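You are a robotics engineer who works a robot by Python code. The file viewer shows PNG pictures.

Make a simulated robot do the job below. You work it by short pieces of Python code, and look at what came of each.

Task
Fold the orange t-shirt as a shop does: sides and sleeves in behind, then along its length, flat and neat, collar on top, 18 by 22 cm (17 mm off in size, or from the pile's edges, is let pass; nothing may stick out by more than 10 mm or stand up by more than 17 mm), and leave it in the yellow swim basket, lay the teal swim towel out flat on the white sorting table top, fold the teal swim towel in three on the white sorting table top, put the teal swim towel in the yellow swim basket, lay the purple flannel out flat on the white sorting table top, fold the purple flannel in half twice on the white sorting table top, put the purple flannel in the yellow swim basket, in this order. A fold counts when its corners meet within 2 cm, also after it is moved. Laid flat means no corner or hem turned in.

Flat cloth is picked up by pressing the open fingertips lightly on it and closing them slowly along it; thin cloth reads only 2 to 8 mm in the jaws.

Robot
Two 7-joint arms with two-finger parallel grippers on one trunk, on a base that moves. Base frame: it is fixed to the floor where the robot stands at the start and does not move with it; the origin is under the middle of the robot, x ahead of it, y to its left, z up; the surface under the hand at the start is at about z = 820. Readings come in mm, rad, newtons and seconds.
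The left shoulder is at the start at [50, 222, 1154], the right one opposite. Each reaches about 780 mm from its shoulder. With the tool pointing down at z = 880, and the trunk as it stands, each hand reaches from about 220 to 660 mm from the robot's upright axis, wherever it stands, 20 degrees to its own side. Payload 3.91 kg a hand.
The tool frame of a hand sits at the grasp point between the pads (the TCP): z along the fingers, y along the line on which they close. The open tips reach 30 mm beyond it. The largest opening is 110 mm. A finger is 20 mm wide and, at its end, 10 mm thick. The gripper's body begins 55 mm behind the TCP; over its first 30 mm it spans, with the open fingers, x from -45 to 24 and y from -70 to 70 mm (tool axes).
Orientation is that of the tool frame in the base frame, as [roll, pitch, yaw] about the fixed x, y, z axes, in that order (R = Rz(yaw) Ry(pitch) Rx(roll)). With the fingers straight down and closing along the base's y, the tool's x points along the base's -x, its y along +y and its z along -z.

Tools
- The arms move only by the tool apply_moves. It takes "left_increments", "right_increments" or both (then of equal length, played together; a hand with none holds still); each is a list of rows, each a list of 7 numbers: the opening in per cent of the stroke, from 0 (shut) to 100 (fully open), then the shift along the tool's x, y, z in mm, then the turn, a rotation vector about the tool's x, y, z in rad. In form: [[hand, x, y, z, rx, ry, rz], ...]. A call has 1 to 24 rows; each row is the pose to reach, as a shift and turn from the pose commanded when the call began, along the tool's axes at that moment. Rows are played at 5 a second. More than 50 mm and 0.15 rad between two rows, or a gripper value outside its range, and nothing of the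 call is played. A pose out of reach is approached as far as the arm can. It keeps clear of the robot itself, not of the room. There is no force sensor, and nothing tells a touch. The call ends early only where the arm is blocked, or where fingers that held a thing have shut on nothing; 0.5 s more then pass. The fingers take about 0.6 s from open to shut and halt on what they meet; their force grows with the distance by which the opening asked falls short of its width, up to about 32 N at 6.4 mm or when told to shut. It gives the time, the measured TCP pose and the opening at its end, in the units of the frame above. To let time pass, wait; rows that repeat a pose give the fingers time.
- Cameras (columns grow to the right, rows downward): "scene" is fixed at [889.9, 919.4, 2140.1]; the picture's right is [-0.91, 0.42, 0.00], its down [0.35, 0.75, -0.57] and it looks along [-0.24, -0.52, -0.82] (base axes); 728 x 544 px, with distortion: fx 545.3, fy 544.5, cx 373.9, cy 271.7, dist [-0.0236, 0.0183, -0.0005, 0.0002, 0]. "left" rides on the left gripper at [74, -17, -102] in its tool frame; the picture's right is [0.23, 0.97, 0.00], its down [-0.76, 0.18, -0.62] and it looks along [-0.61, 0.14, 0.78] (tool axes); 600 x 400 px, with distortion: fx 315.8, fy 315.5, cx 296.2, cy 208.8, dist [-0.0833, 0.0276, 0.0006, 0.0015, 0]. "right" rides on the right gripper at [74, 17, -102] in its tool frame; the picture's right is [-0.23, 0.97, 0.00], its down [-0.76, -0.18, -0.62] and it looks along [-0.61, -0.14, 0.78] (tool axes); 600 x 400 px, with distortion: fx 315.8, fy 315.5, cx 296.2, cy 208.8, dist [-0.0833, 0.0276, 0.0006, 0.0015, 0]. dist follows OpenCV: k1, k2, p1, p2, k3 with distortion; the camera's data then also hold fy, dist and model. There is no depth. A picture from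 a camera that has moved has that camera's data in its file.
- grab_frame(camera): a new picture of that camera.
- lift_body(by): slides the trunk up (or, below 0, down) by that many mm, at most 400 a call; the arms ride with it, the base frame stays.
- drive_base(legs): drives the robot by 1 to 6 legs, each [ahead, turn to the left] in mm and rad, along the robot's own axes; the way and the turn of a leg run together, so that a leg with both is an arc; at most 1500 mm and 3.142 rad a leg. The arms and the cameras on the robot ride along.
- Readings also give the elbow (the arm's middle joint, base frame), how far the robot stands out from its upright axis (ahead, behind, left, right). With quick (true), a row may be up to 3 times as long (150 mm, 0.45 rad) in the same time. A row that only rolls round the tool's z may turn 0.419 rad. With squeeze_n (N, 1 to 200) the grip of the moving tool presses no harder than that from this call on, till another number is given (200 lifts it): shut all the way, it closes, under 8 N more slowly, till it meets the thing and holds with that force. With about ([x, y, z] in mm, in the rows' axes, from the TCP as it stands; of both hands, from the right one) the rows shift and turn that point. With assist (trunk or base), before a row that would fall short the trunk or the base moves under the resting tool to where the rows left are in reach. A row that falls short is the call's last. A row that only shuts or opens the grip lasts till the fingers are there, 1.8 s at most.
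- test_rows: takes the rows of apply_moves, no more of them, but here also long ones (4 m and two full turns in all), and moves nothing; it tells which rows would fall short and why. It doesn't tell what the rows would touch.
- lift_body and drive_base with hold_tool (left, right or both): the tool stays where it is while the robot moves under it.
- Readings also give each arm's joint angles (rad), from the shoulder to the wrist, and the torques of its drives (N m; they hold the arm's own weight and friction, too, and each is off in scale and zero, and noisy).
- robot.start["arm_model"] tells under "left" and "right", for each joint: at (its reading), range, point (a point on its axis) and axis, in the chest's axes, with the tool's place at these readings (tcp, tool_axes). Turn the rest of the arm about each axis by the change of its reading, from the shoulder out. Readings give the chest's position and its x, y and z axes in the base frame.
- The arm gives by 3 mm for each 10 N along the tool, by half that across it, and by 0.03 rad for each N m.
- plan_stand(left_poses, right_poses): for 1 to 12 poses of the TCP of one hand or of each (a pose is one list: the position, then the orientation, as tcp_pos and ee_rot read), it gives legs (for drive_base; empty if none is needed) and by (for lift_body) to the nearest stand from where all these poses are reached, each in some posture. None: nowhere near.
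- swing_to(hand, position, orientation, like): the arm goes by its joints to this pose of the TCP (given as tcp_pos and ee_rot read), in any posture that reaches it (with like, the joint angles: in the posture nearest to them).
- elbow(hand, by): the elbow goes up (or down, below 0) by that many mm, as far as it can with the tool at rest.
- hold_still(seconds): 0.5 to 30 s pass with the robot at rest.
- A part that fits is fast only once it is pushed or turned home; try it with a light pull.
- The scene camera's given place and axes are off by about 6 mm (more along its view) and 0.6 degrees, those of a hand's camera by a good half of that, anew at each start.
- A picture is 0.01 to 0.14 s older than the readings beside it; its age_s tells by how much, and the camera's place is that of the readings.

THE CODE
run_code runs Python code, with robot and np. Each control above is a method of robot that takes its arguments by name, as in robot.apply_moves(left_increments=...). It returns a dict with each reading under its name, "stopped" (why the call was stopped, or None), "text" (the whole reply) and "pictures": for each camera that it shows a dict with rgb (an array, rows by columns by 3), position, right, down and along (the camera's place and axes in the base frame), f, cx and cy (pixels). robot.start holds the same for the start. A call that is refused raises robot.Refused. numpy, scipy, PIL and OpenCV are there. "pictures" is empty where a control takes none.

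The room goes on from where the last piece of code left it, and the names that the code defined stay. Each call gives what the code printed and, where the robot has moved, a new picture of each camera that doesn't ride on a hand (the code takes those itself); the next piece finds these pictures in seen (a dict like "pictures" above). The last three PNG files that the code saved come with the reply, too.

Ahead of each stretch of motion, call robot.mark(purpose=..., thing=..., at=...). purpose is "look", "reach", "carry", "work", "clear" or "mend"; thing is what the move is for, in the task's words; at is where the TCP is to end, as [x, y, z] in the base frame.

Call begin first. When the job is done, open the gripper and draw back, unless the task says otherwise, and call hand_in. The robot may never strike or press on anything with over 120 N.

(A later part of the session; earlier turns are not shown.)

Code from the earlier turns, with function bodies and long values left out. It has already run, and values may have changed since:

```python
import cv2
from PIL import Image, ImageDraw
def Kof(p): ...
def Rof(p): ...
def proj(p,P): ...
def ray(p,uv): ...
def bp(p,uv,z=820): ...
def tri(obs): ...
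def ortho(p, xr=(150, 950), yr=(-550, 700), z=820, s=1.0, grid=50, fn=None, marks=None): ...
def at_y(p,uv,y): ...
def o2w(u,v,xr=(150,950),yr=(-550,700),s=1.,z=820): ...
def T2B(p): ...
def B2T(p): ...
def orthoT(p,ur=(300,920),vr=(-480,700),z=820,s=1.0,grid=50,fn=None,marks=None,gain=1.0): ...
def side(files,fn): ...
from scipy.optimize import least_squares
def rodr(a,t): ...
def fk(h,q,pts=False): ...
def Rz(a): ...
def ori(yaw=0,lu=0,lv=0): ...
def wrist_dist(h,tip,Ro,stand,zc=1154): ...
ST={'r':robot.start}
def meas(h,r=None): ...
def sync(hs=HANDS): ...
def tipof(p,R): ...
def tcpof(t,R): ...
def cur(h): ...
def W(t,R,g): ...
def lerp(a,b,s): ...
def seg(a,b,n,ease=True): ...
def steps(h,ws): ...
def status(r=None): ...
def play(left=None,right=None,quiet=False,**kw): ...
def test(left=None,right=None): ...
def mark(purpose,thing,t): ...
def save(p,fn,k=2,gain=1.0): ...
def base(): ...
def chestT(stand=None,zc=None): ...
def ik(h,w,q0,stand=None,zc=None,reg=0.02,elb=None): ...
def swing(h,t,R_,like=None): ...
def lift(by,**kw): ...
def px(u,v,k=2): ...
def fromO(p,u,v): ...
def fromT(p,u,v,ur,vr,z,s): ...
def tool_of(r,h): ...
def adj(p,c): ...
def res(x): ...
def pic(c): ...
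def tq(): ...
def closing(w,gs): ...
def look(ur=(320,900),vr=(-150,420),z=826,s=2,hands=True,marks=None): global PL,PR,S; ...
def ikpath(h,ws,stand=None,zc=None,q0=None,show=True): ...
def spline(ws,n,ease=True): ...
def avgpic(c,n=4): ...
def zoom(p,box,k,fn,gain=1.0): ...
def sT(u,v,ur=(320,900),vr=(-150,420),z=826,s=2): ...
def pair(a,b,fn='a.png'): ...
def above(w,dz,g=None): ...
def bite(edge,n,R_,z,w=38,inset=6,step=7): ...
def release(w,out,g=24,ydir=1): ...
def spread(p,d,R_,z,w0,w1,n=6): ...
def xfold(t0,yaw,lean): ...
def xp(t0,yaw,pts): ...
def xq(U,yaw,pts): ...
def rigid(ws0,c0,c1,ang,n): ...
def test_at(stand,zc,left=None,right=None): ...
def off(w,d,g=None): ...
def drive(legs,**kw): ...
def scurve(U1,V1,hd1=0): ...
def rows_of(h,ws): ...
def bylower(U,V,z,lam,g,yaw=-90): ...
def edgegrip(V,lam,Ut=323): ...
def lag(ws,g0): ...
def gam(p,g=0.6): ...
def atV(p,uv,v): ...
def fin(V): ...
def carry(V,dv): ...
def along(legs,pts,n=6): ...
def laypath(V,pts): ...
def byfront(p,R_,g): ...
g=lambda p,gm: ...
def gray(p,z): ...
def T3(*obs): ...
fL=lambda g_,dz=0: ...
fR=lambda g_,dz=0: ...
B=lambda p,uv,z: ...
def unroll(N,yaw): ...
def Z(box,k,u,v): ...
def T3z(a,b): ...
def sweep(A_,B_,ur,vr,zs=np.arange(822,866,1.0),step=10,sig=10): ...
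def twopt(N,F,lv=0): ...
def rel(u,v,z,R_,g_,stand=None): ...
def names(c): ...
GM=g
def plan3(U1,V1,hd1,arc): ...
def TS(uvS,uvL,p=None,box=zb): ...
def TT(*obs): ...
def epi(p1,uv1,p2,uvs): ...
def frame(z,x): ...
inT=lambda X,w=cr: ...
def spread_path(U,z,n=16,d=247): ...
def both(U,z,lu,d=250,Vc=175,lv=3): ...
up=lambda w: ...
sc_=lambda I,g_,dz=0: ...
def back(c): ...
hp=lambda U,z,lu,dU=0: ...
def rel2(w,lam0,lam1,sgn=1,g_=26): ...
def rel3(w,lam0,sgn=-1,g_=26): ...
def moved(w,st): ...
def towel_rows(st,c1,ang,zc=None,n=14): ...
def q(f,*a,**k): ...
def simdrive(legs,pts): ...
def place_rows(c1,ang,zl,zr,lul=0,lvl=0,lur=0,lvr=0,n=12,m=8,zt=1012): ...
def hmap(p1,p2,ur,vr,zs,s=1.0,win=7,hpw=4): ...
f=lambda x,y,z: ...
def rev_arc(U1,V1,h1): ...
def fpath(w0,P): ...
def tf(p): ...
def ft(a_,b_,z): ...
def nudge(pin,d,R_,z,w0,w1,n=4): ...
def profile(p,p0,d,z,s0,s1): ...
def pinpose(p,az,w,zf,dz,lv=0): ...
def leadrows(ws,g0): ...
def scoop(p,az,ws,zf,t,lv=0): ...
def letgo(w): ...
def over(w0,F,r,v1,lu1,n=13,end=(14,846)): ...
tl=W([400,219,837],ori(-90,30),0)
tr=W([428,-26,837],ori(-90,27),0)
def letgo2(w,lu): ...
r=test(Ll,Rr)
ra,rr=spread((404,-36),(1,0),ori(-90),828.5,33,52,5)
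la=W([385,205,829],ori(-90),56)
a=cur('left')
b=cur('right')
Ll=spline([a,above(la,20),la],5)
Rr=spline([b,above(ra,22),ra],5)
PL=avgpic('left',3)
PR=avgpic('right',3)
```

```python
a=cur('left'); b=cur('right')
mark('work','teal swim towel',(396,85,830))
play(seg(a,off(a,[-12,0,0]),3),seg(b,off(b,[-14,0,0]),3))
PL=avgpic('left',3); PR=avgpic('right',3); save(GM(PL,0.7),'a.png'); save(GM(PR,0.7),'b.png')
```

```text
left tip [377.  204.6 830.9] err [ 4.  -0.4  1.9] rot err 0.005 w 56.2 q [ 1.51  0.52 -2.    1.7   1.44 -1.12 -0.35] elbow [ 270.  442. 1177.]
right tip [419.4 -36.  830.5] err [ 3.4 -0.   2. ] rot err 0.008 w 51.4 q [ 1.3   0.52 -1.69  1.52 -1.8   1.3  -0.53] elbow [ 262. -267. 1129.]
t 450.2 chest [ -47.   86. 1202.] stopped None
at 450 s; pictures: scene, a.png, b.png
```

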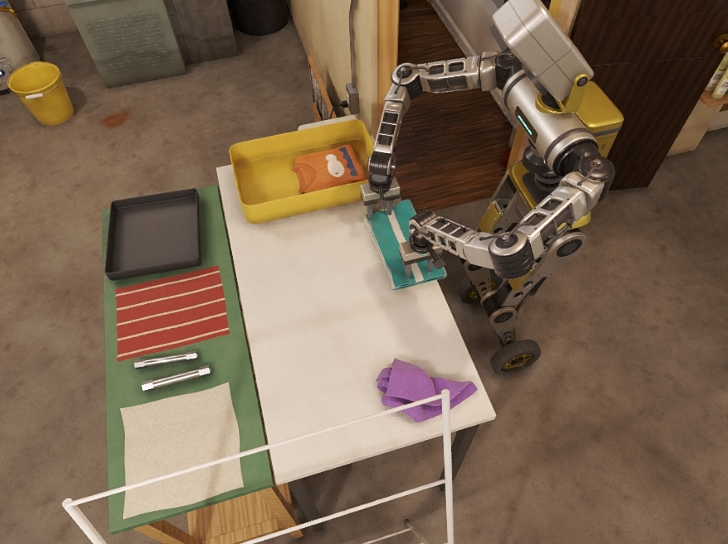

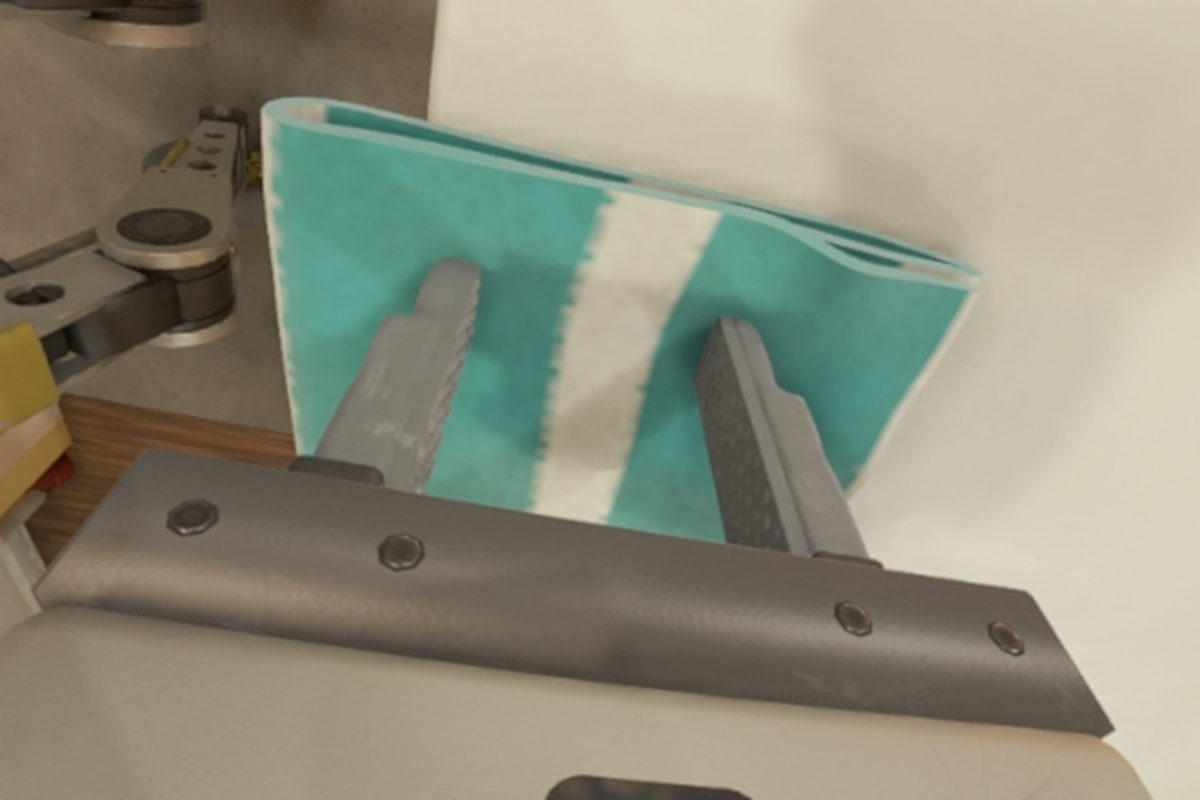

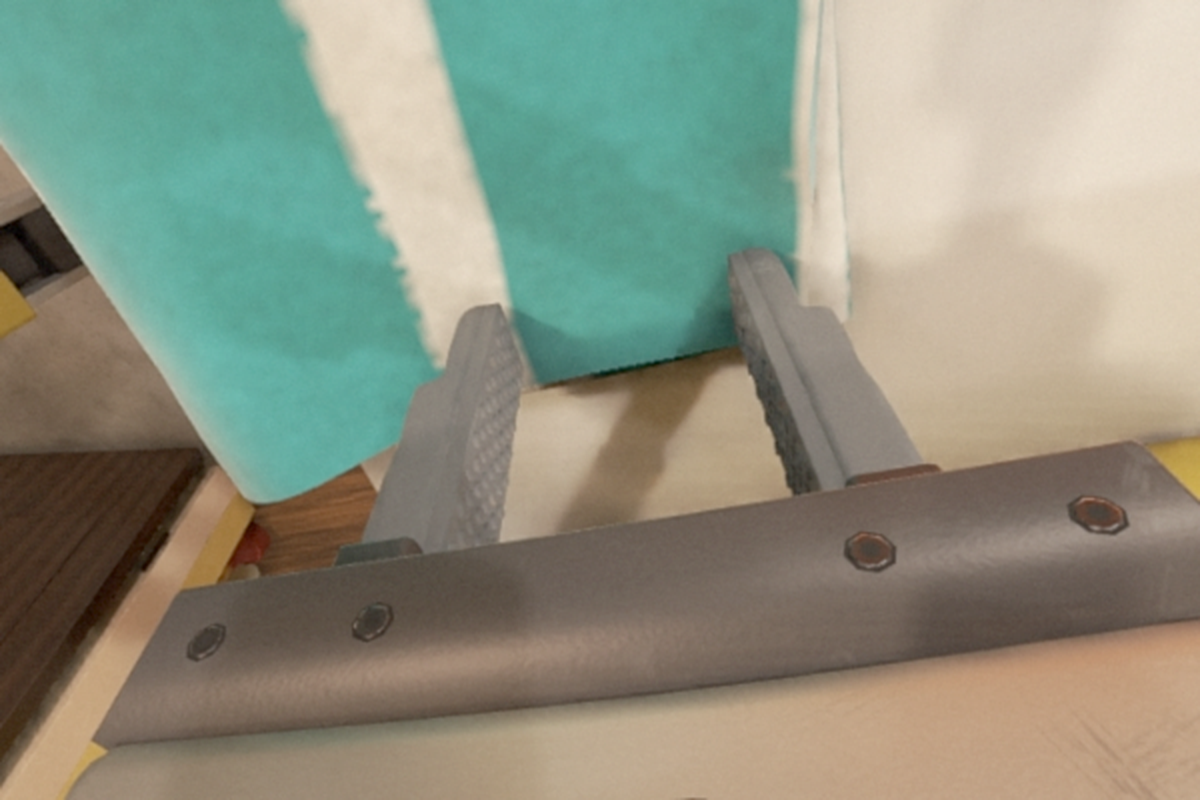

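```python
def to_edge(w0,V,lam,n=13):
    p1=W(w0[0]+[-4,0,22],w0[1],w0[2])
    p2=bylower(312,V,862,lam*0.5,60); p3=bylower(284,V,828,lam*0.85,60); p4=bylower(290,V,804,lam,60)
    return spline([w0,p1,p2,p3,p4],n)
a=cur('left'); b=cur('right')
for lam in (58,50,44):
    Ll=to_edge(a,213,lam); Rr=to_edge(b,-35,lam)
    inL=[bylower(u,213,z,lam,60) for u,z in ((304,805),(318,809),(326,815))]; inR=[bylower(u,-35,z,lam,60) for u,z in ((304,805),(318,809),(326,815))]
    print(lam,steps('left',Ll),steps('right',Rr)); r=test(Ll+inL+[bylower(327,213,821,lam,9)],Rr+inR+[bylower(327,-35,821,lam,9)])
    if 'every row' in r['text']: break
_=ikpath('left',Ll[2::3]); _=ikpath('right',Rr[2::3])
```

```text
58 (np.float64(18.234723956741792), 0.11179169480902552) (np.float64(19.875616108681907), 0.10839364923614772)
right hand would fall short: row 11, 12, 13, 14, 15, 16, 17 (row 11: joint 3, 5 at its end (1 is at the shoulder); short by 12.0 mm and 0.087 rad; another posture of the arm reaches the last pose; with assist the robot looks for a place from which the rows are in reach)
50 (np.float64(16.8187617646497), 0.0984164255064172) (np.float64(18.798618731107226), 0.09427391400351043)
right hand would fall short: row 12, 13, 14, 15, 16, 17 (row 12: joint 3, 5 at its end (1 is at the shoulder); short by 11.0 mm and 0.052 rad; another posture of the arm reaches the last pose; with assist the robot looks for a place from which the rows are in reach)
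44 (np.float64(15.705299300950207), 0.08836400010755875) (np.float64(18.633774753881013), 0.08355591111428956)
right hand would fall short: row 13, 14, 17 (row 13: joint 3, 5 at its end (1 is at the shoulder); short by 6.0 mm and 0.035 rad; another posture of the arm reaches the last pose; with assist the robot looks for a place from which the rows are in reach)
   left [363. 206. 861.] [ 1.58  0.59 -2.    1.9   1.33 -1.15 -0.19] 0.0 [ 261.  458. 1195.]
   left [343. 213. 873.] [ 1.55  0.67 -2.02  2.18  0.91 -1.22  0.12] 0.0 [ 247.  479. 1189.]
   left [313. 213. 857.] [ 1.4   0.66 -2.11  2.34  0.44 -1.41  0.39] 0.0 [ 244.  476. 1150.]
   left [309. 213. 832.] [ 1.27  0.6  -2.21  2.29  0.12 -1.52  0.51] 0.0 [ 242.  464. 1114.]
   right [400. -36. 860.] [ 1.35  0.6  -1.69  1.74 -1.88  1.33 -0.38] 0.0 [ 253. -287. 1143.]
   right [355. -35. 872.] [ 1.31  0.7  -1.72  2.1  -2.21  1.37 -0.07] 0.0 [ 234. -313. 1138.]
   right [316. -35. 861.] [ 1.18  0.72 -1.84  2.32 -2.69  1.5   0.19] 0.0 [ 220. -317. 1107.]
   right [309. -35. 833.] [ 1.58  0.28 -2.54  2.29 -2.86  1.44  0.93] 0.0 [ 292. -208. 1188.]
at 450 s; pictures: scene
```

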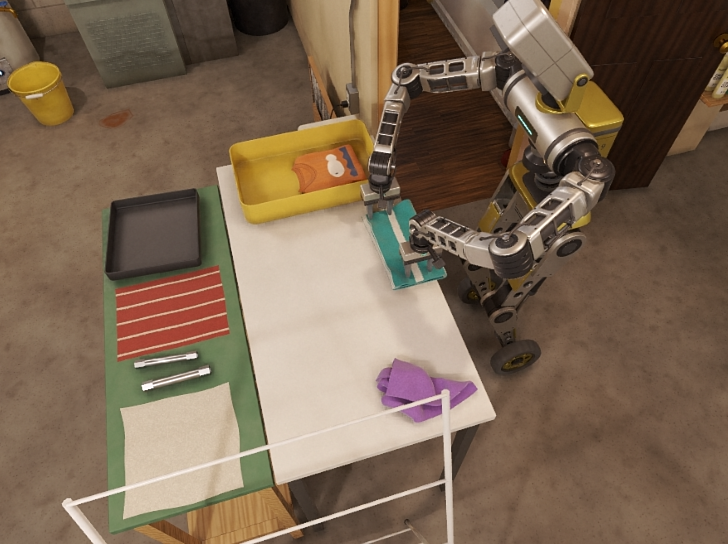

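```python
U0,V0,h0=base()
for back in (80,120,160):
  for lam in (55,45):
    d=np.array([-back,0,0.])
    a1=off(a,d+[0,0,45],60); b1=off(b,d+[0,0,45],60)
    def path(w0,V,lam):
        p3=bylower(282,V,826,lam*0.9,60); p4=bylower(290,V,804,lam,60)
        return spline([w0,p3,p4],9)+[bylower(u,V,z,lam,60) for u,z in ((304,805),(318,809),(326,815))]+[bylower(327,V,821,lam,9)]
    r=q(test_at,(U0-back,V0,h0),1200,[a1]+path(a1,213,lam),[b1]+path(b1,-35,lam)); print(back,lam,r['text'][:200])
for u in (-130,-170,-210): 
    for arc in (-20,-30,-40):
        ST_=ST['r']; 
        def p3(U0,V0,h0,U1,V1,hd1,arc):
            def end(x):
                h=np.radians(h0); p=np.array([U0,V0])+x[0]*np.array([np.cos(h),np.sin(h)])
                h=np.radians(hd1+arc); t=-np.radians(arc); p=p+x[1]*np.sinc(t/2/np.pi)*np.array([np.cos(h+t/2),np.sin(h+t/2)])
                return p-[U1,V1]
            return least_squares(end,[-200,300]).x.round()
        print(u,arc,p3(u,88,0,183,-105,-16,arc))
```

```text
80 55 right hand would fall short: row 9, 10, 11, 12, 13, 14 (row 9: joint 3, 5 at its end (1 is at the shoulder); short by 13.0 mm and 0.07 rad; another posture of the arm reaches the last pose; with assis
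80 45 every row is in reach
120 55 right hand would fall short: row 9, 10, 11, 12, 13, 14 (row 9: joint 3, 5 at its end (1 is at the shoulder); short by 11.0 mm and 0.052 rad; another posture of the arm reaches the last pose; with assi
120 45 every row is in reach
160 55 right hand would fall short: row 9, 10, 11, 12, 13, 14 (row 9: joint 3, 5 at its end (1 is at the shoulder); short by 4.0 mm and 0.017 rad; another posture of the arm reaches the last pose; with assis
160 45 every row is in reach
-130 -20 [-83. 443.]
-130 -30 [ -8. 379.]
-130 -40 [ 47. 335.]
-170 -20 [-43. 443.]
-170 -30 [ 32. 379.]
-170 -40 [ 87. 335.]
-210 -20 [ -3. 443.]
-210 -30 [ 72. 379.]
-210 -40 [127. 335.]
at 450 s; pictures: scene
```

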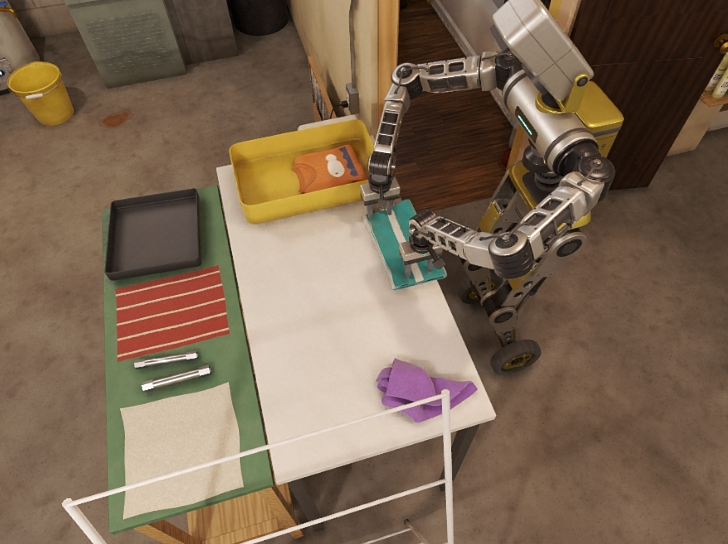

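```python
a=cur('left'); b=cur('right')
mark('clear','teal swim towel',(390,88,880))
tl=W([385,211,878],ori(-90,-18),60); tr=W([392,-35,878],ori(-90,-18),60)
play(spline([a,off(a,[2,0,18]),tl],5),spline([b,off(b,[2,0,18]),tr],5))
PL=avgpic('left',4); PR=avgpic('right',4); S=avgpic('scene',4)
orthoT(PL,ur=(280,500),vr=(130,270),z=831,s=4,grid=20,fn='a.png'); orthoT(PR,ur=(280,500),vr=(-100,40),z=831,s=4,grid=20,fn='b.png'); orthoT(S,ur=(250,520),vr=(-130,300),z=830,s=2.5,fn='c.png')
mark('reach','teal swim towel',(327,88,825))
r=drive([[-95,0]])
```

```text
left tip [386.6 211.1 876.9] err [ 1.6  0.1 -1.1] rot err 0.005 w 59.9 q [ 1.63  0.61 -2.04  2.    1.09 -1.13 -0.02] elbow [ 258.  465. 1205.]
right tip [393.7 -35.6 876.8] err [ 1.7 -0.6 -1.2] rot err 0.004 w 58.5 q [ 1.39  0.67 -1.76  1.97 -2.13  1.3  -0.15] elbow [ 245. -305. 1152.]
t 451.6 chest [ -46.   86. 1199.] stopped None
base [-141.    87.9   -0. ] None
at 453 s; pictures: scene, a.png, b.png, c.png
```

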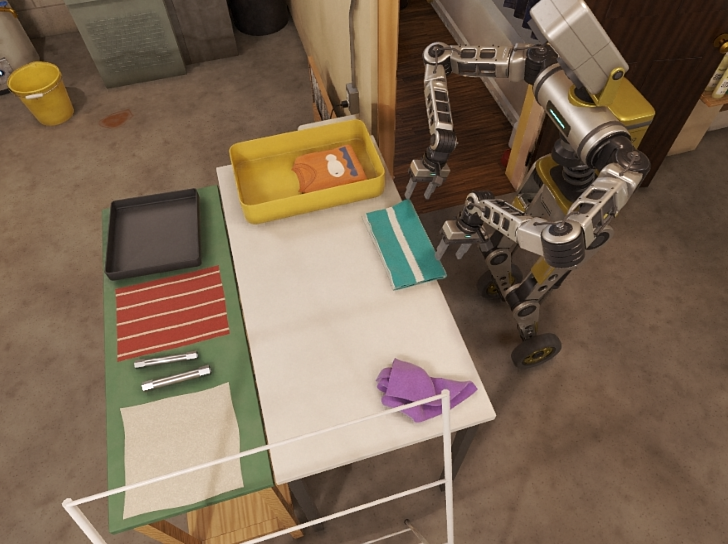

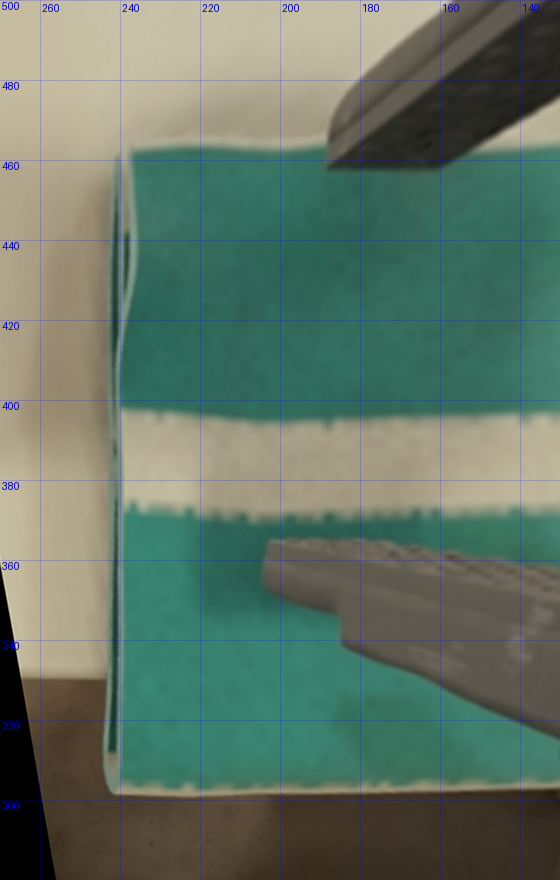

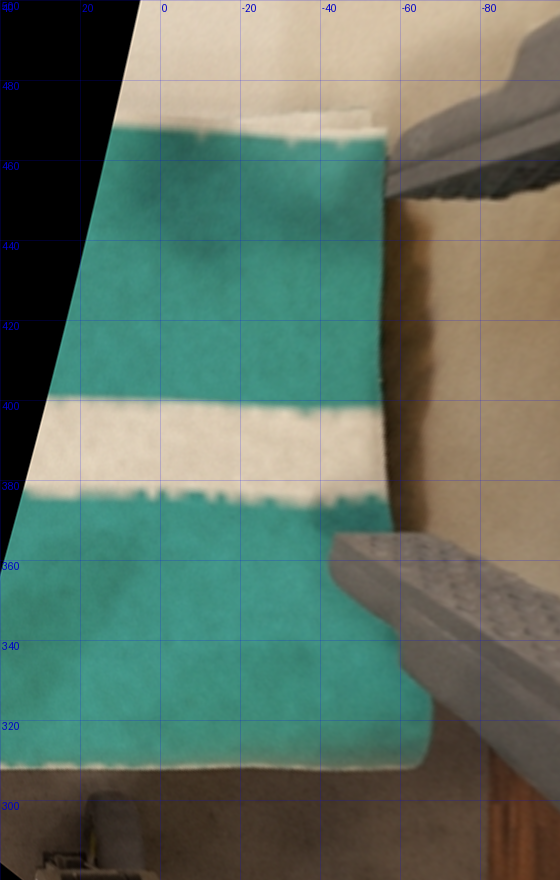

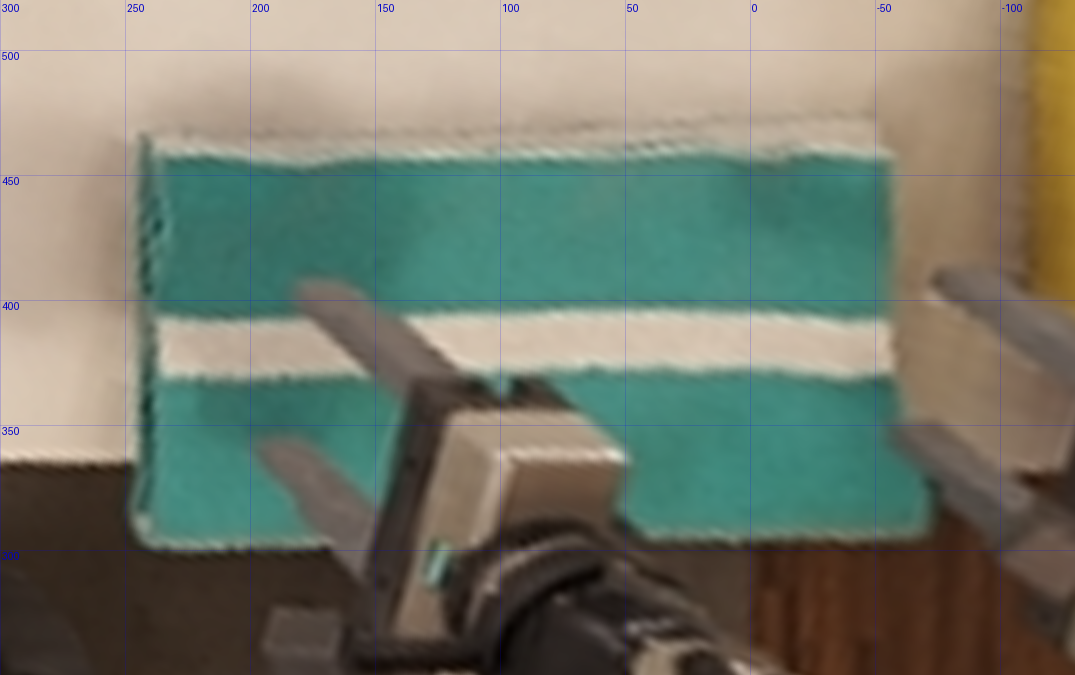

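```python
a=cur('left'); b=cur('right'); print(a[0],b[0])
def yawpath(w0,y0,lu0,keys,n):
    """keys: list of (tip,yaw,lu,g); interpolate angles explicitly"""
    K=[(w0[0],y0,lu0,w0[2])]+keys
    P=np.array([np.r_[k[0],k[1],k[2],k[3]] for k in K],float)
    d=np.r_[0,np.cumsum([max(np.linalg.norm(P[i+1,:3]-P[i,:3])/50,np.radians(np.hypot(P[i+1,3]-P[i,3],P[i+1,4]-P[i,4]))/0.15) for i in range(len(P)-1)])]
    from scipy.interpolate import PchipInterpolator
    f=PchipInterpolator(d/d[-1],P); ss=np.arange(1,n+1)/n; ss=0.85*ss+0.15*(0.5-0.5*np.cos(np.pi*ss))
    return [W(x[:3],ori(x[3],x[4]),x[5]) for x in f(ss)]
for lam in (52,46):
    e4=bylower(288,-33,804,lam,60,90)
    Rr=yawpath(b,-90,-18,[(np.array([282,-36,880]),0,-26,60),(np.array([280,-35,862]),70,-lam*0.85,60),(e4[0],90,-lam,60)],25)
    inR=[bylower(u,-33,z,lam,60,90) for u,z in ((304,805),(318,809),(326,815))]+[bylower(327,-33,821,lam,9,90)]
    print(lam,steps('right',Rr)); r=test(None,Rr[1::2]+inR)
_=ikpath('right',Rr[3::4]+inR[-1:])
```

```text
[293.22342551 210.67721842 877.17238198] [299.82413571 -35.88311052 876.65381624]
52 (np.float64(16.68680633218192), 0.13867550936873033)
right hand would fall short: row 12, 13, 14, 15, 16 (row 12: joint 3, 5 at its end (1 is at the shoulder); short by 6.0 mm and 0.052 rad; another posture of the arm reaches the last pose; with assist the robot looks for a place from which the rows are in reach)
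46 (np.float64(17.853469294092083), 0.13827111082052623)
every row is in reach
   right [293. -36. 879.] [ 1.46  0.67 -1.85  2.02 -2.16  1.26 -0.53] 0.0 [ 153. -305. 1167.]
   right [286. -36. 880.] [ 1.54  0.65 -1.96  2.08 -2.21  1.22 -0.94] 0.0 [ 157. -303. 1184.]
   right [282. -36. 880.] [ 1.63  0.62 -2.09  2.13 -2.29  1.17 -1.34] 0.0 [ 162. -295. 1204.]
   right [281. -36. 877.] [ 1.72  0.55 -2.25  2.17 -2.41  1.13 -1.69] 0.0 [ 171. -277. 1226.]
   right [280. -35. 868.] [ 1.77  0.42 -2.41  2.19 -2.59  1.14 -1.95] 0.0 [ 184. -247. 1239.]
   right [297. -34. 839.] [ 1.72  0.26 -2.57  2.1  -2.79  1.18 -2.15] 0.0 [ 199. -203. 1226.]
   right [330. -33. 824.] [ 1.67  0.25 -2.57  1.96 -2.83  1.12 -2.27] 0.0 [ 201. -200. 1211.]
at 453 s; pictures: scene
```

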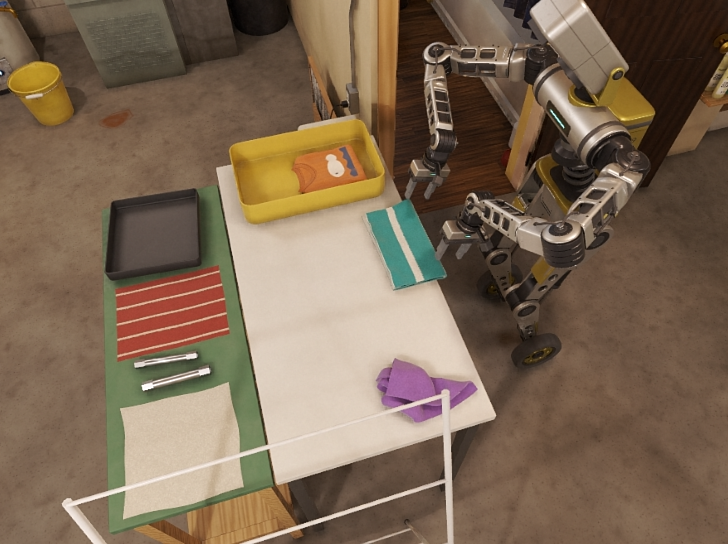

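```python
lam=46
e4r=bylower(288,-33,806,lam,72,90); e4l=bylower(286,213,806,lam,72)
Rr=yawpath(b,-90,-18,[(np.array([284,-36,882]),0,-26,66),(np.array([284,-35,868]),70,-lam*0.85,72),(e4r[0],90,-lam,72)],24)
Ll=[a]*12+spline([a,W([286,212,866],ori(-90,-36),70),e4l],12)
print(steps('right',Rr),steps('left',Ll)); r=test(Ll,Rr)
if 'every row' in r['text']:
    play(Ll,Rr)
    PL=avgpic('left',5); PR=avgpic('right',5); save(GM(PL,0.7),'a.png'); save(GM(PR,0.7),'b.png')
```

```text
(np.float64(18.681880335110417), 0.14400339430911188) (np.float64(8.551392894124179), 0.06475293255943863)
every row is in reach
left tip [310.5 212.9 831.3] err [-0.5 -0.1 -0.6] rot err 0.006 w 71.0 q [ 1.39  0.57 -2.2   2.05  0.2  -1.28  0.46] elbow [ 162.  455. 1140.]
right tip [313.  -32.5 831.2] err [-0.   0.5 -0.7] rot err 0.004 w 70.3 q [ 1.6   0.36 -2.46  2.03 -2.86  1.22 -2.39] elbow [ 193. -229. 1192.]
t 458.2 chest [-140.   86. 1200.] stopped None
at 458 s; pictures: scene, a.png, b.png
```

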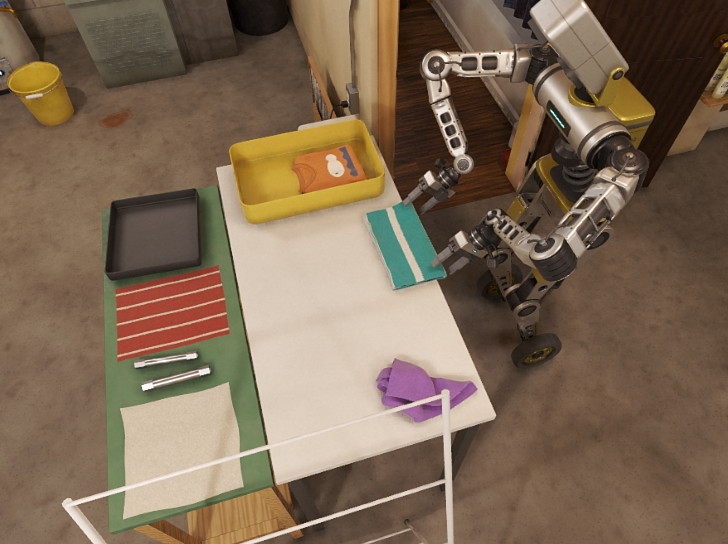

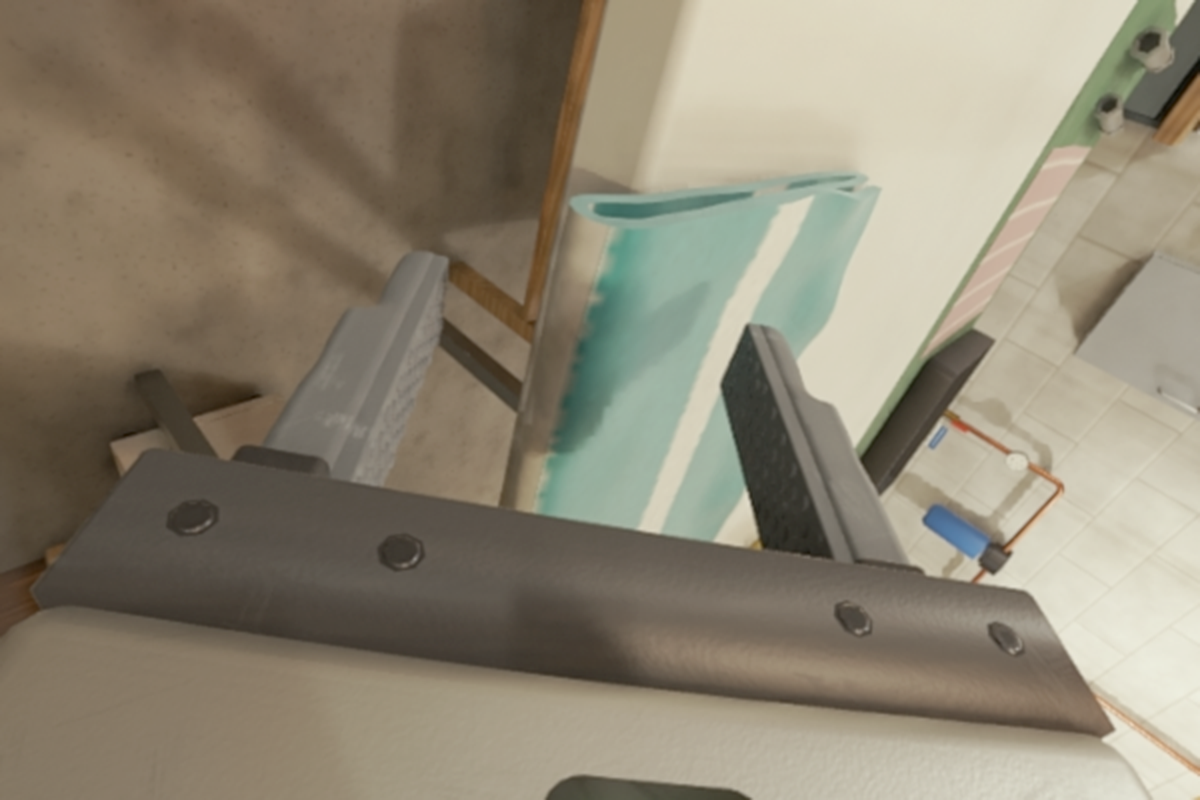

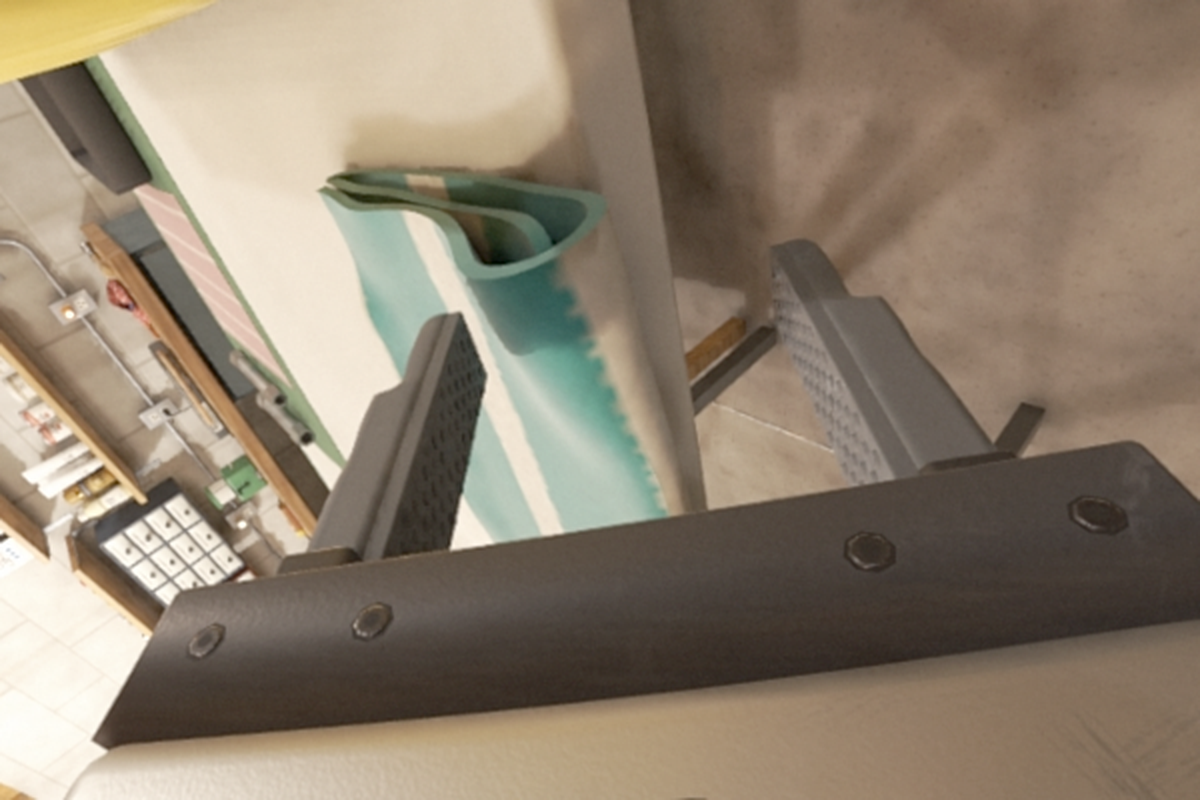

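```python
def sideview(p,V,ur,zr,s,fn,flip=False,grid=10):
    us=np.arange(ur[0],ur[1],1/s); zs=np.arange(zr[1],zr[0],-1/s)
    Zg,Ug=np.meshgrid(zs,us,indexing='ij')
    uv=proj(p,T2B(np.stack([Ug,np.full_like(Ug,V),Zg],-1))).astype(np.float32)
    I=Image.fromarray(cv2.remap(p['rgb'],uv[...,0],uv[...,1],cv2.INTER_CUBIC)); d=ImageDraw.Draw(I,'RGBA')
    for u in range(int(np.ceil(ur[0]/grid))*grid,int(ur[1]),grid): d.line([((u-ur[0])*s,0),((u-ur[0])*s,I.height)],fill=(0,0,255,45)); d.text(((u-ur[0])*s+2,2),str(u),fill=(0,0,200,255))
    for z in range(int(np.ceil(zr[0]/grid))*grid,int(zr[1]),grid): d.line([(0,(zr[1]-z)*s),(I.width,(zr[1]-z)*s)],fill=(0,0,255,45)); d.text((2,(zr[1]-z)*s),str(z),fill=(0,0,200,255))
    I.save(fn)
PR=avgpic('right',12); PL=avgpic('left',12)
sideview(GM(PR,0.6),-57,(290,480),(800,870),6,'a.png'); sideview(GM(PL,0.6),241,(290,480),(800,870),6,'b.png'); zoom(GM(PR,0.55),(200,70,320,190),8,'c.png')
```

```text
at 458 s; pictures: a.png, b.png, c.png
```

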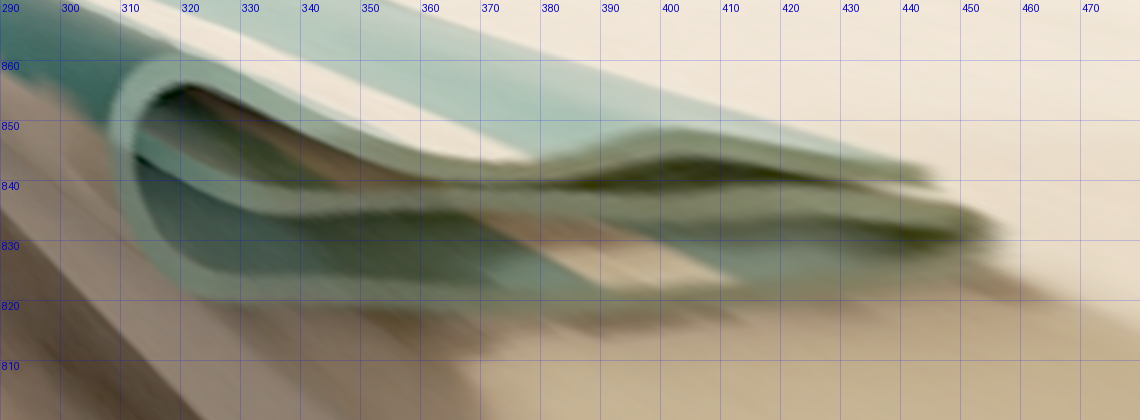

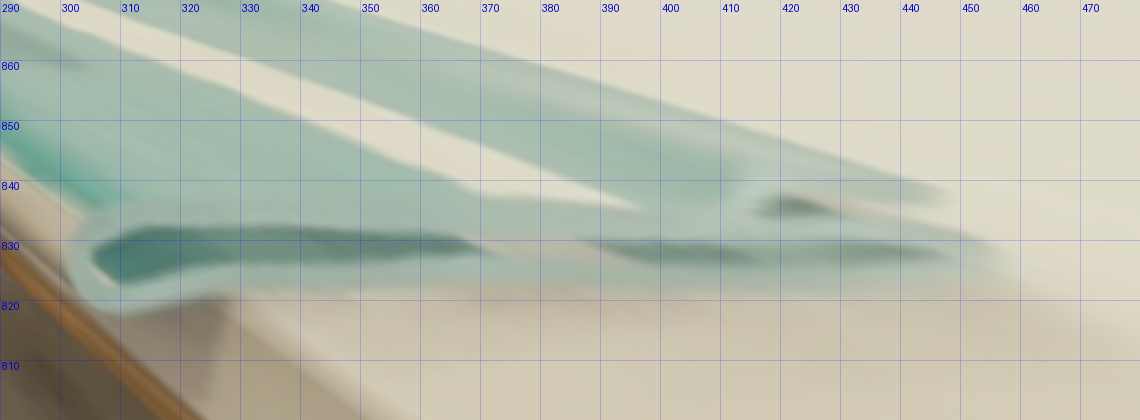

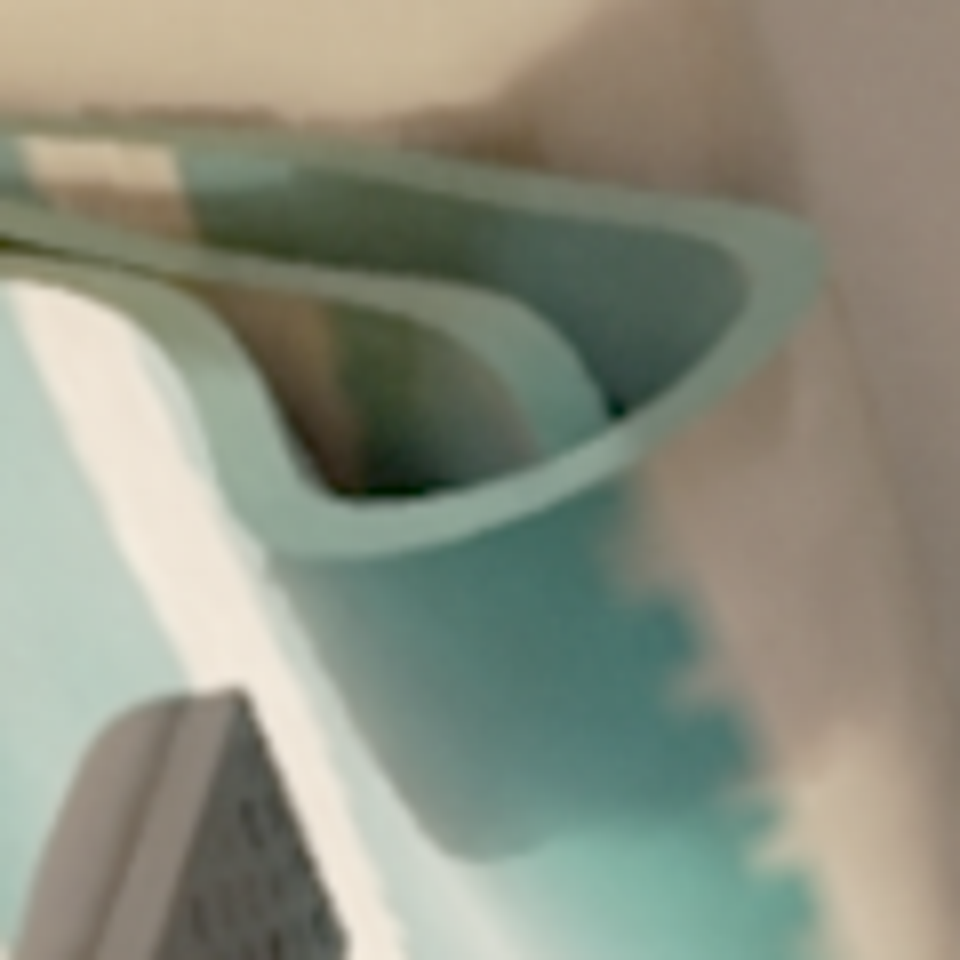

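```python
def grab(V,yaw):
    ws=[bylower(302,V,806,lam,72,yaw),bylower(316,V,809,lam,66,yaw),bylower(324,V,815,lam,56,yaw),bylower(326,V,820,lam,44,yaw),bylower(327,V,823,lam,32,yaw),bylower(328,V,825,lam,20,yaw),bylower(328.5,V,826,lam,9,yaw)]
    out=leadrows(ws,72); out[-1]=off(out[-1],[0,0,1.2],0); out.append(off(out[-1],[0,0,2],0)); return out
Ll=grab(213,-90); Rr=grab(-33,90)
r=test(Ll,Rr)
if 'every row' in r['text']:
    play(Ll,Rr)
    PL=avgpic('left',5); PR=avgpic('right',5); save(GM(PL,0.7),'a.png'); save(GM(PR,0.7),'b.png')
```

```text
every row is in reach
left tip [330.9 212.8 832.4] err [-0.7 -0.2 -0. ] rot err 0.003 w 8.1 q [ 1.4   0.57 -2.17  2.    0.23 -1.23  0.43] elbow [ 164.  455. 1141.]
right tip [331.3 -32.9 832.6] err [-0.3  0.1  0.1] rot err 0.004 w 7.8 q [ 1.59  0.4  -2.4   1.99 -2.84  1.18 -2.47] elbow [ 189. -239. 1187.]
t 460.4 chest [-140.   86. 1195.] stopped None
at 460 s; pictures: scene, a.png, b.png
```

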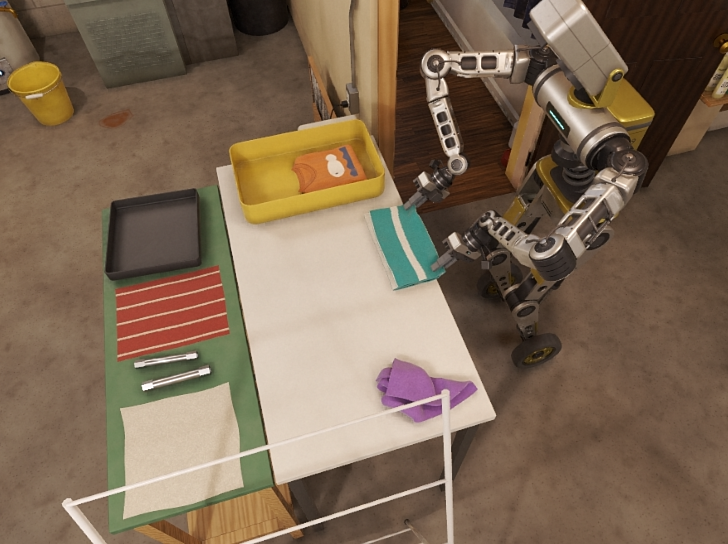

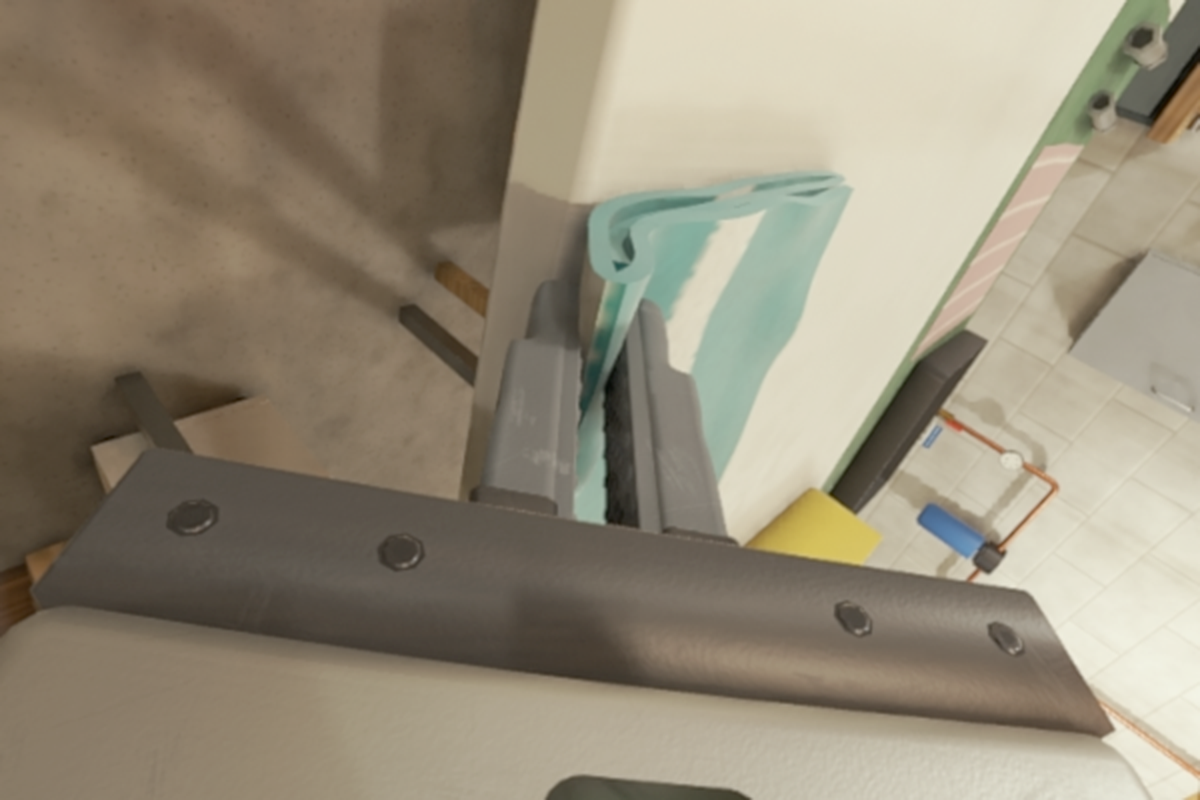

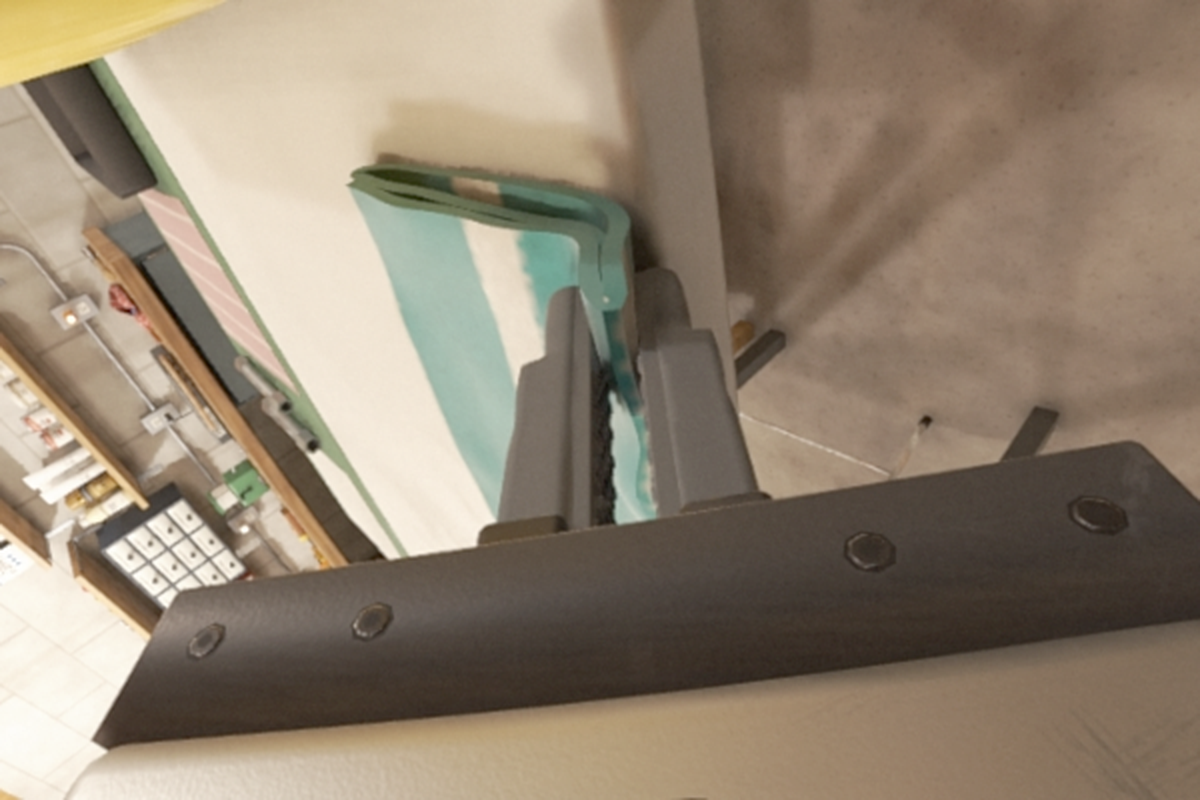

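```python
PL=avgpic('left',10); PR=avgpic('right',10)
zoom(GM(PL,1.3),(270,80,390,200),8,'a.png'); zoom(GM(PR,0.6),(230,70,350,190),8,'b.png')
```

```text
at 460 s; pictures: a.png, b.png
```

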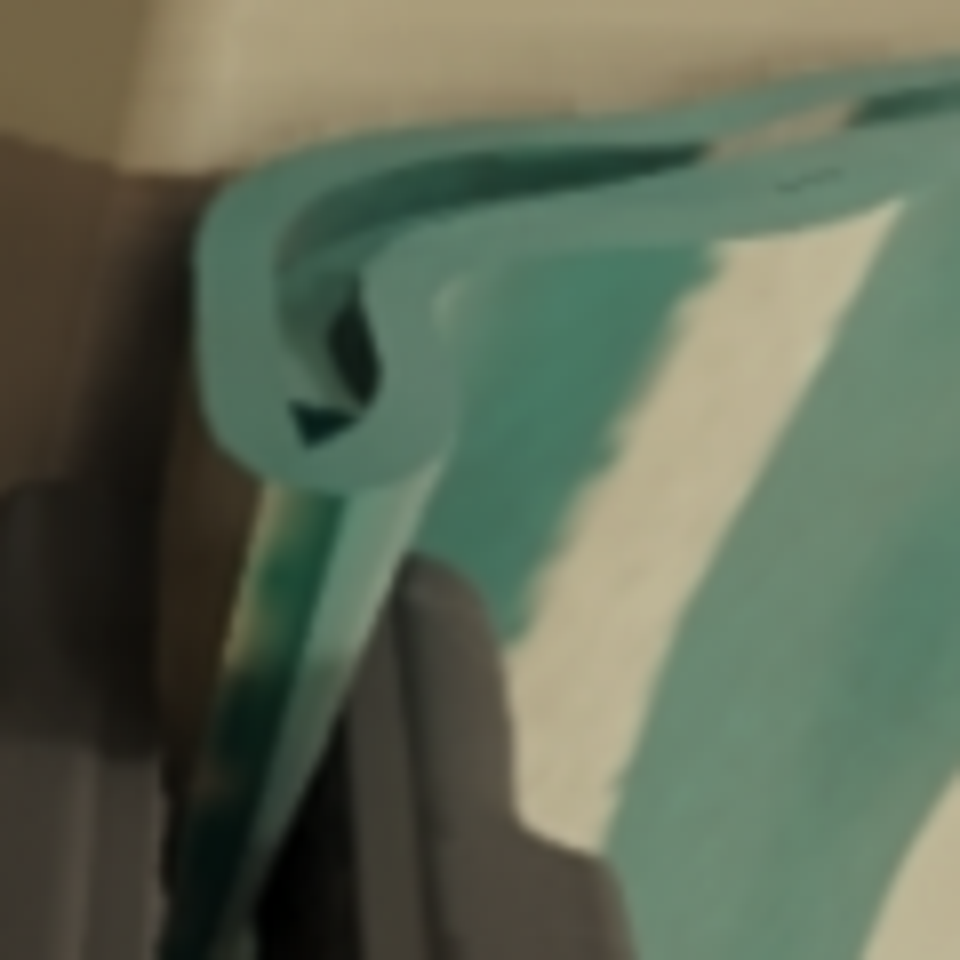

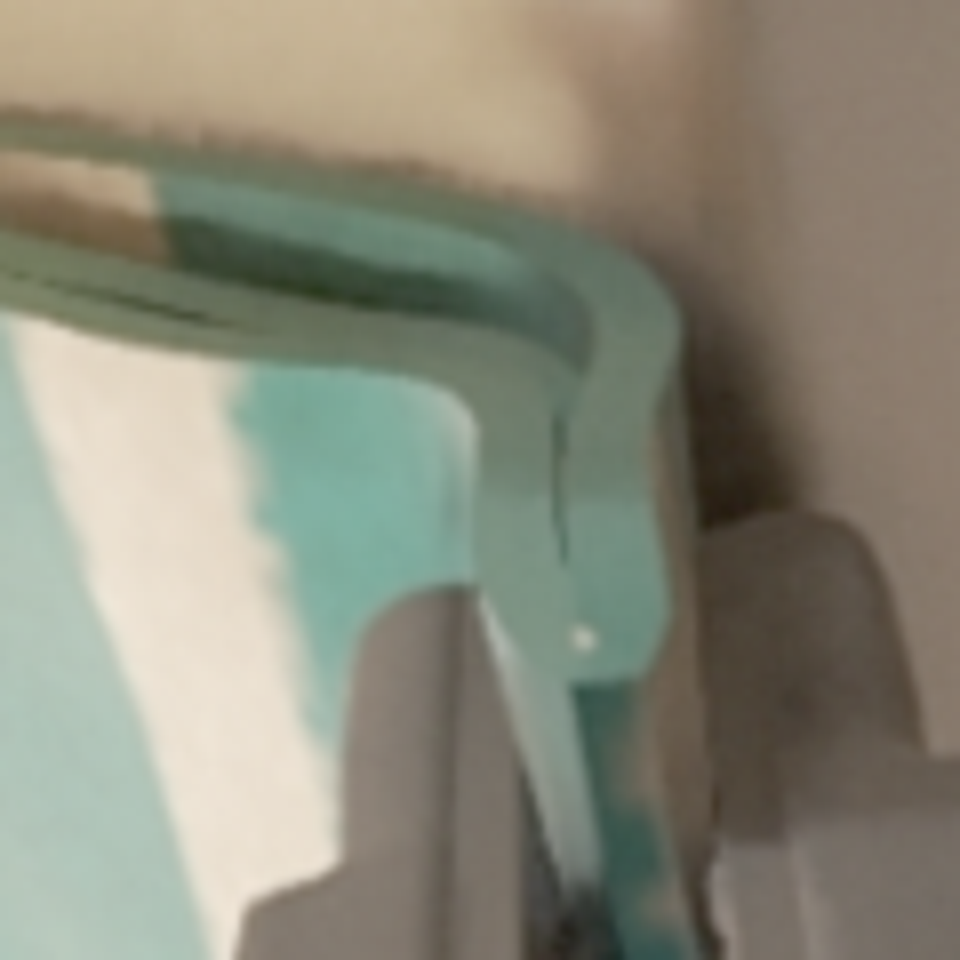

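```python
a=cur('left'); b=cur('right')
def up(w,yaw): 
    V=w[0][1]
    return yawpath(w,yaw,-46,[(np.array([338,V,895]),yaw,-34,0),(np.array([345,V,975]),yaw,-20,0),(np.array([300,V,1085]),yaw,-12,0)],11)
Ll=up(a,-90); Rr=up(b,90)
print(steps('left',Ll),steps('right',Rr)); r=test(Ll,Rr)
if 'every row' in r['text']:
    mark('carry','teal swim towel',(618,-250,852)); play(Ll,Rr)
    PL=avgpic('left',3); PR=avgpic('right',3); S=avgpic('scene',3); save(GM(PL,0.8),'a.png'); save(GM(PR,0.8),'b.png'); zoom(S,(380,100,520,260),6,'c.png')
```

```text
(np.float64(28.011339781538997), 0.08744375138267457) (np.float64(28.011339781538997), 0.08744375138267457)
right hand would fall short: row 5, 6, 7, 8, 9, 10, 11 (row 5: joint 3, 7 at its end (1 is at the shoulder); short by 3.0 mm and 0.017 rad; another posture of the arm reaches the last pose; with assist the robot looks for a place from which the rows are in reach)
at 460 s; pictures: scene
```

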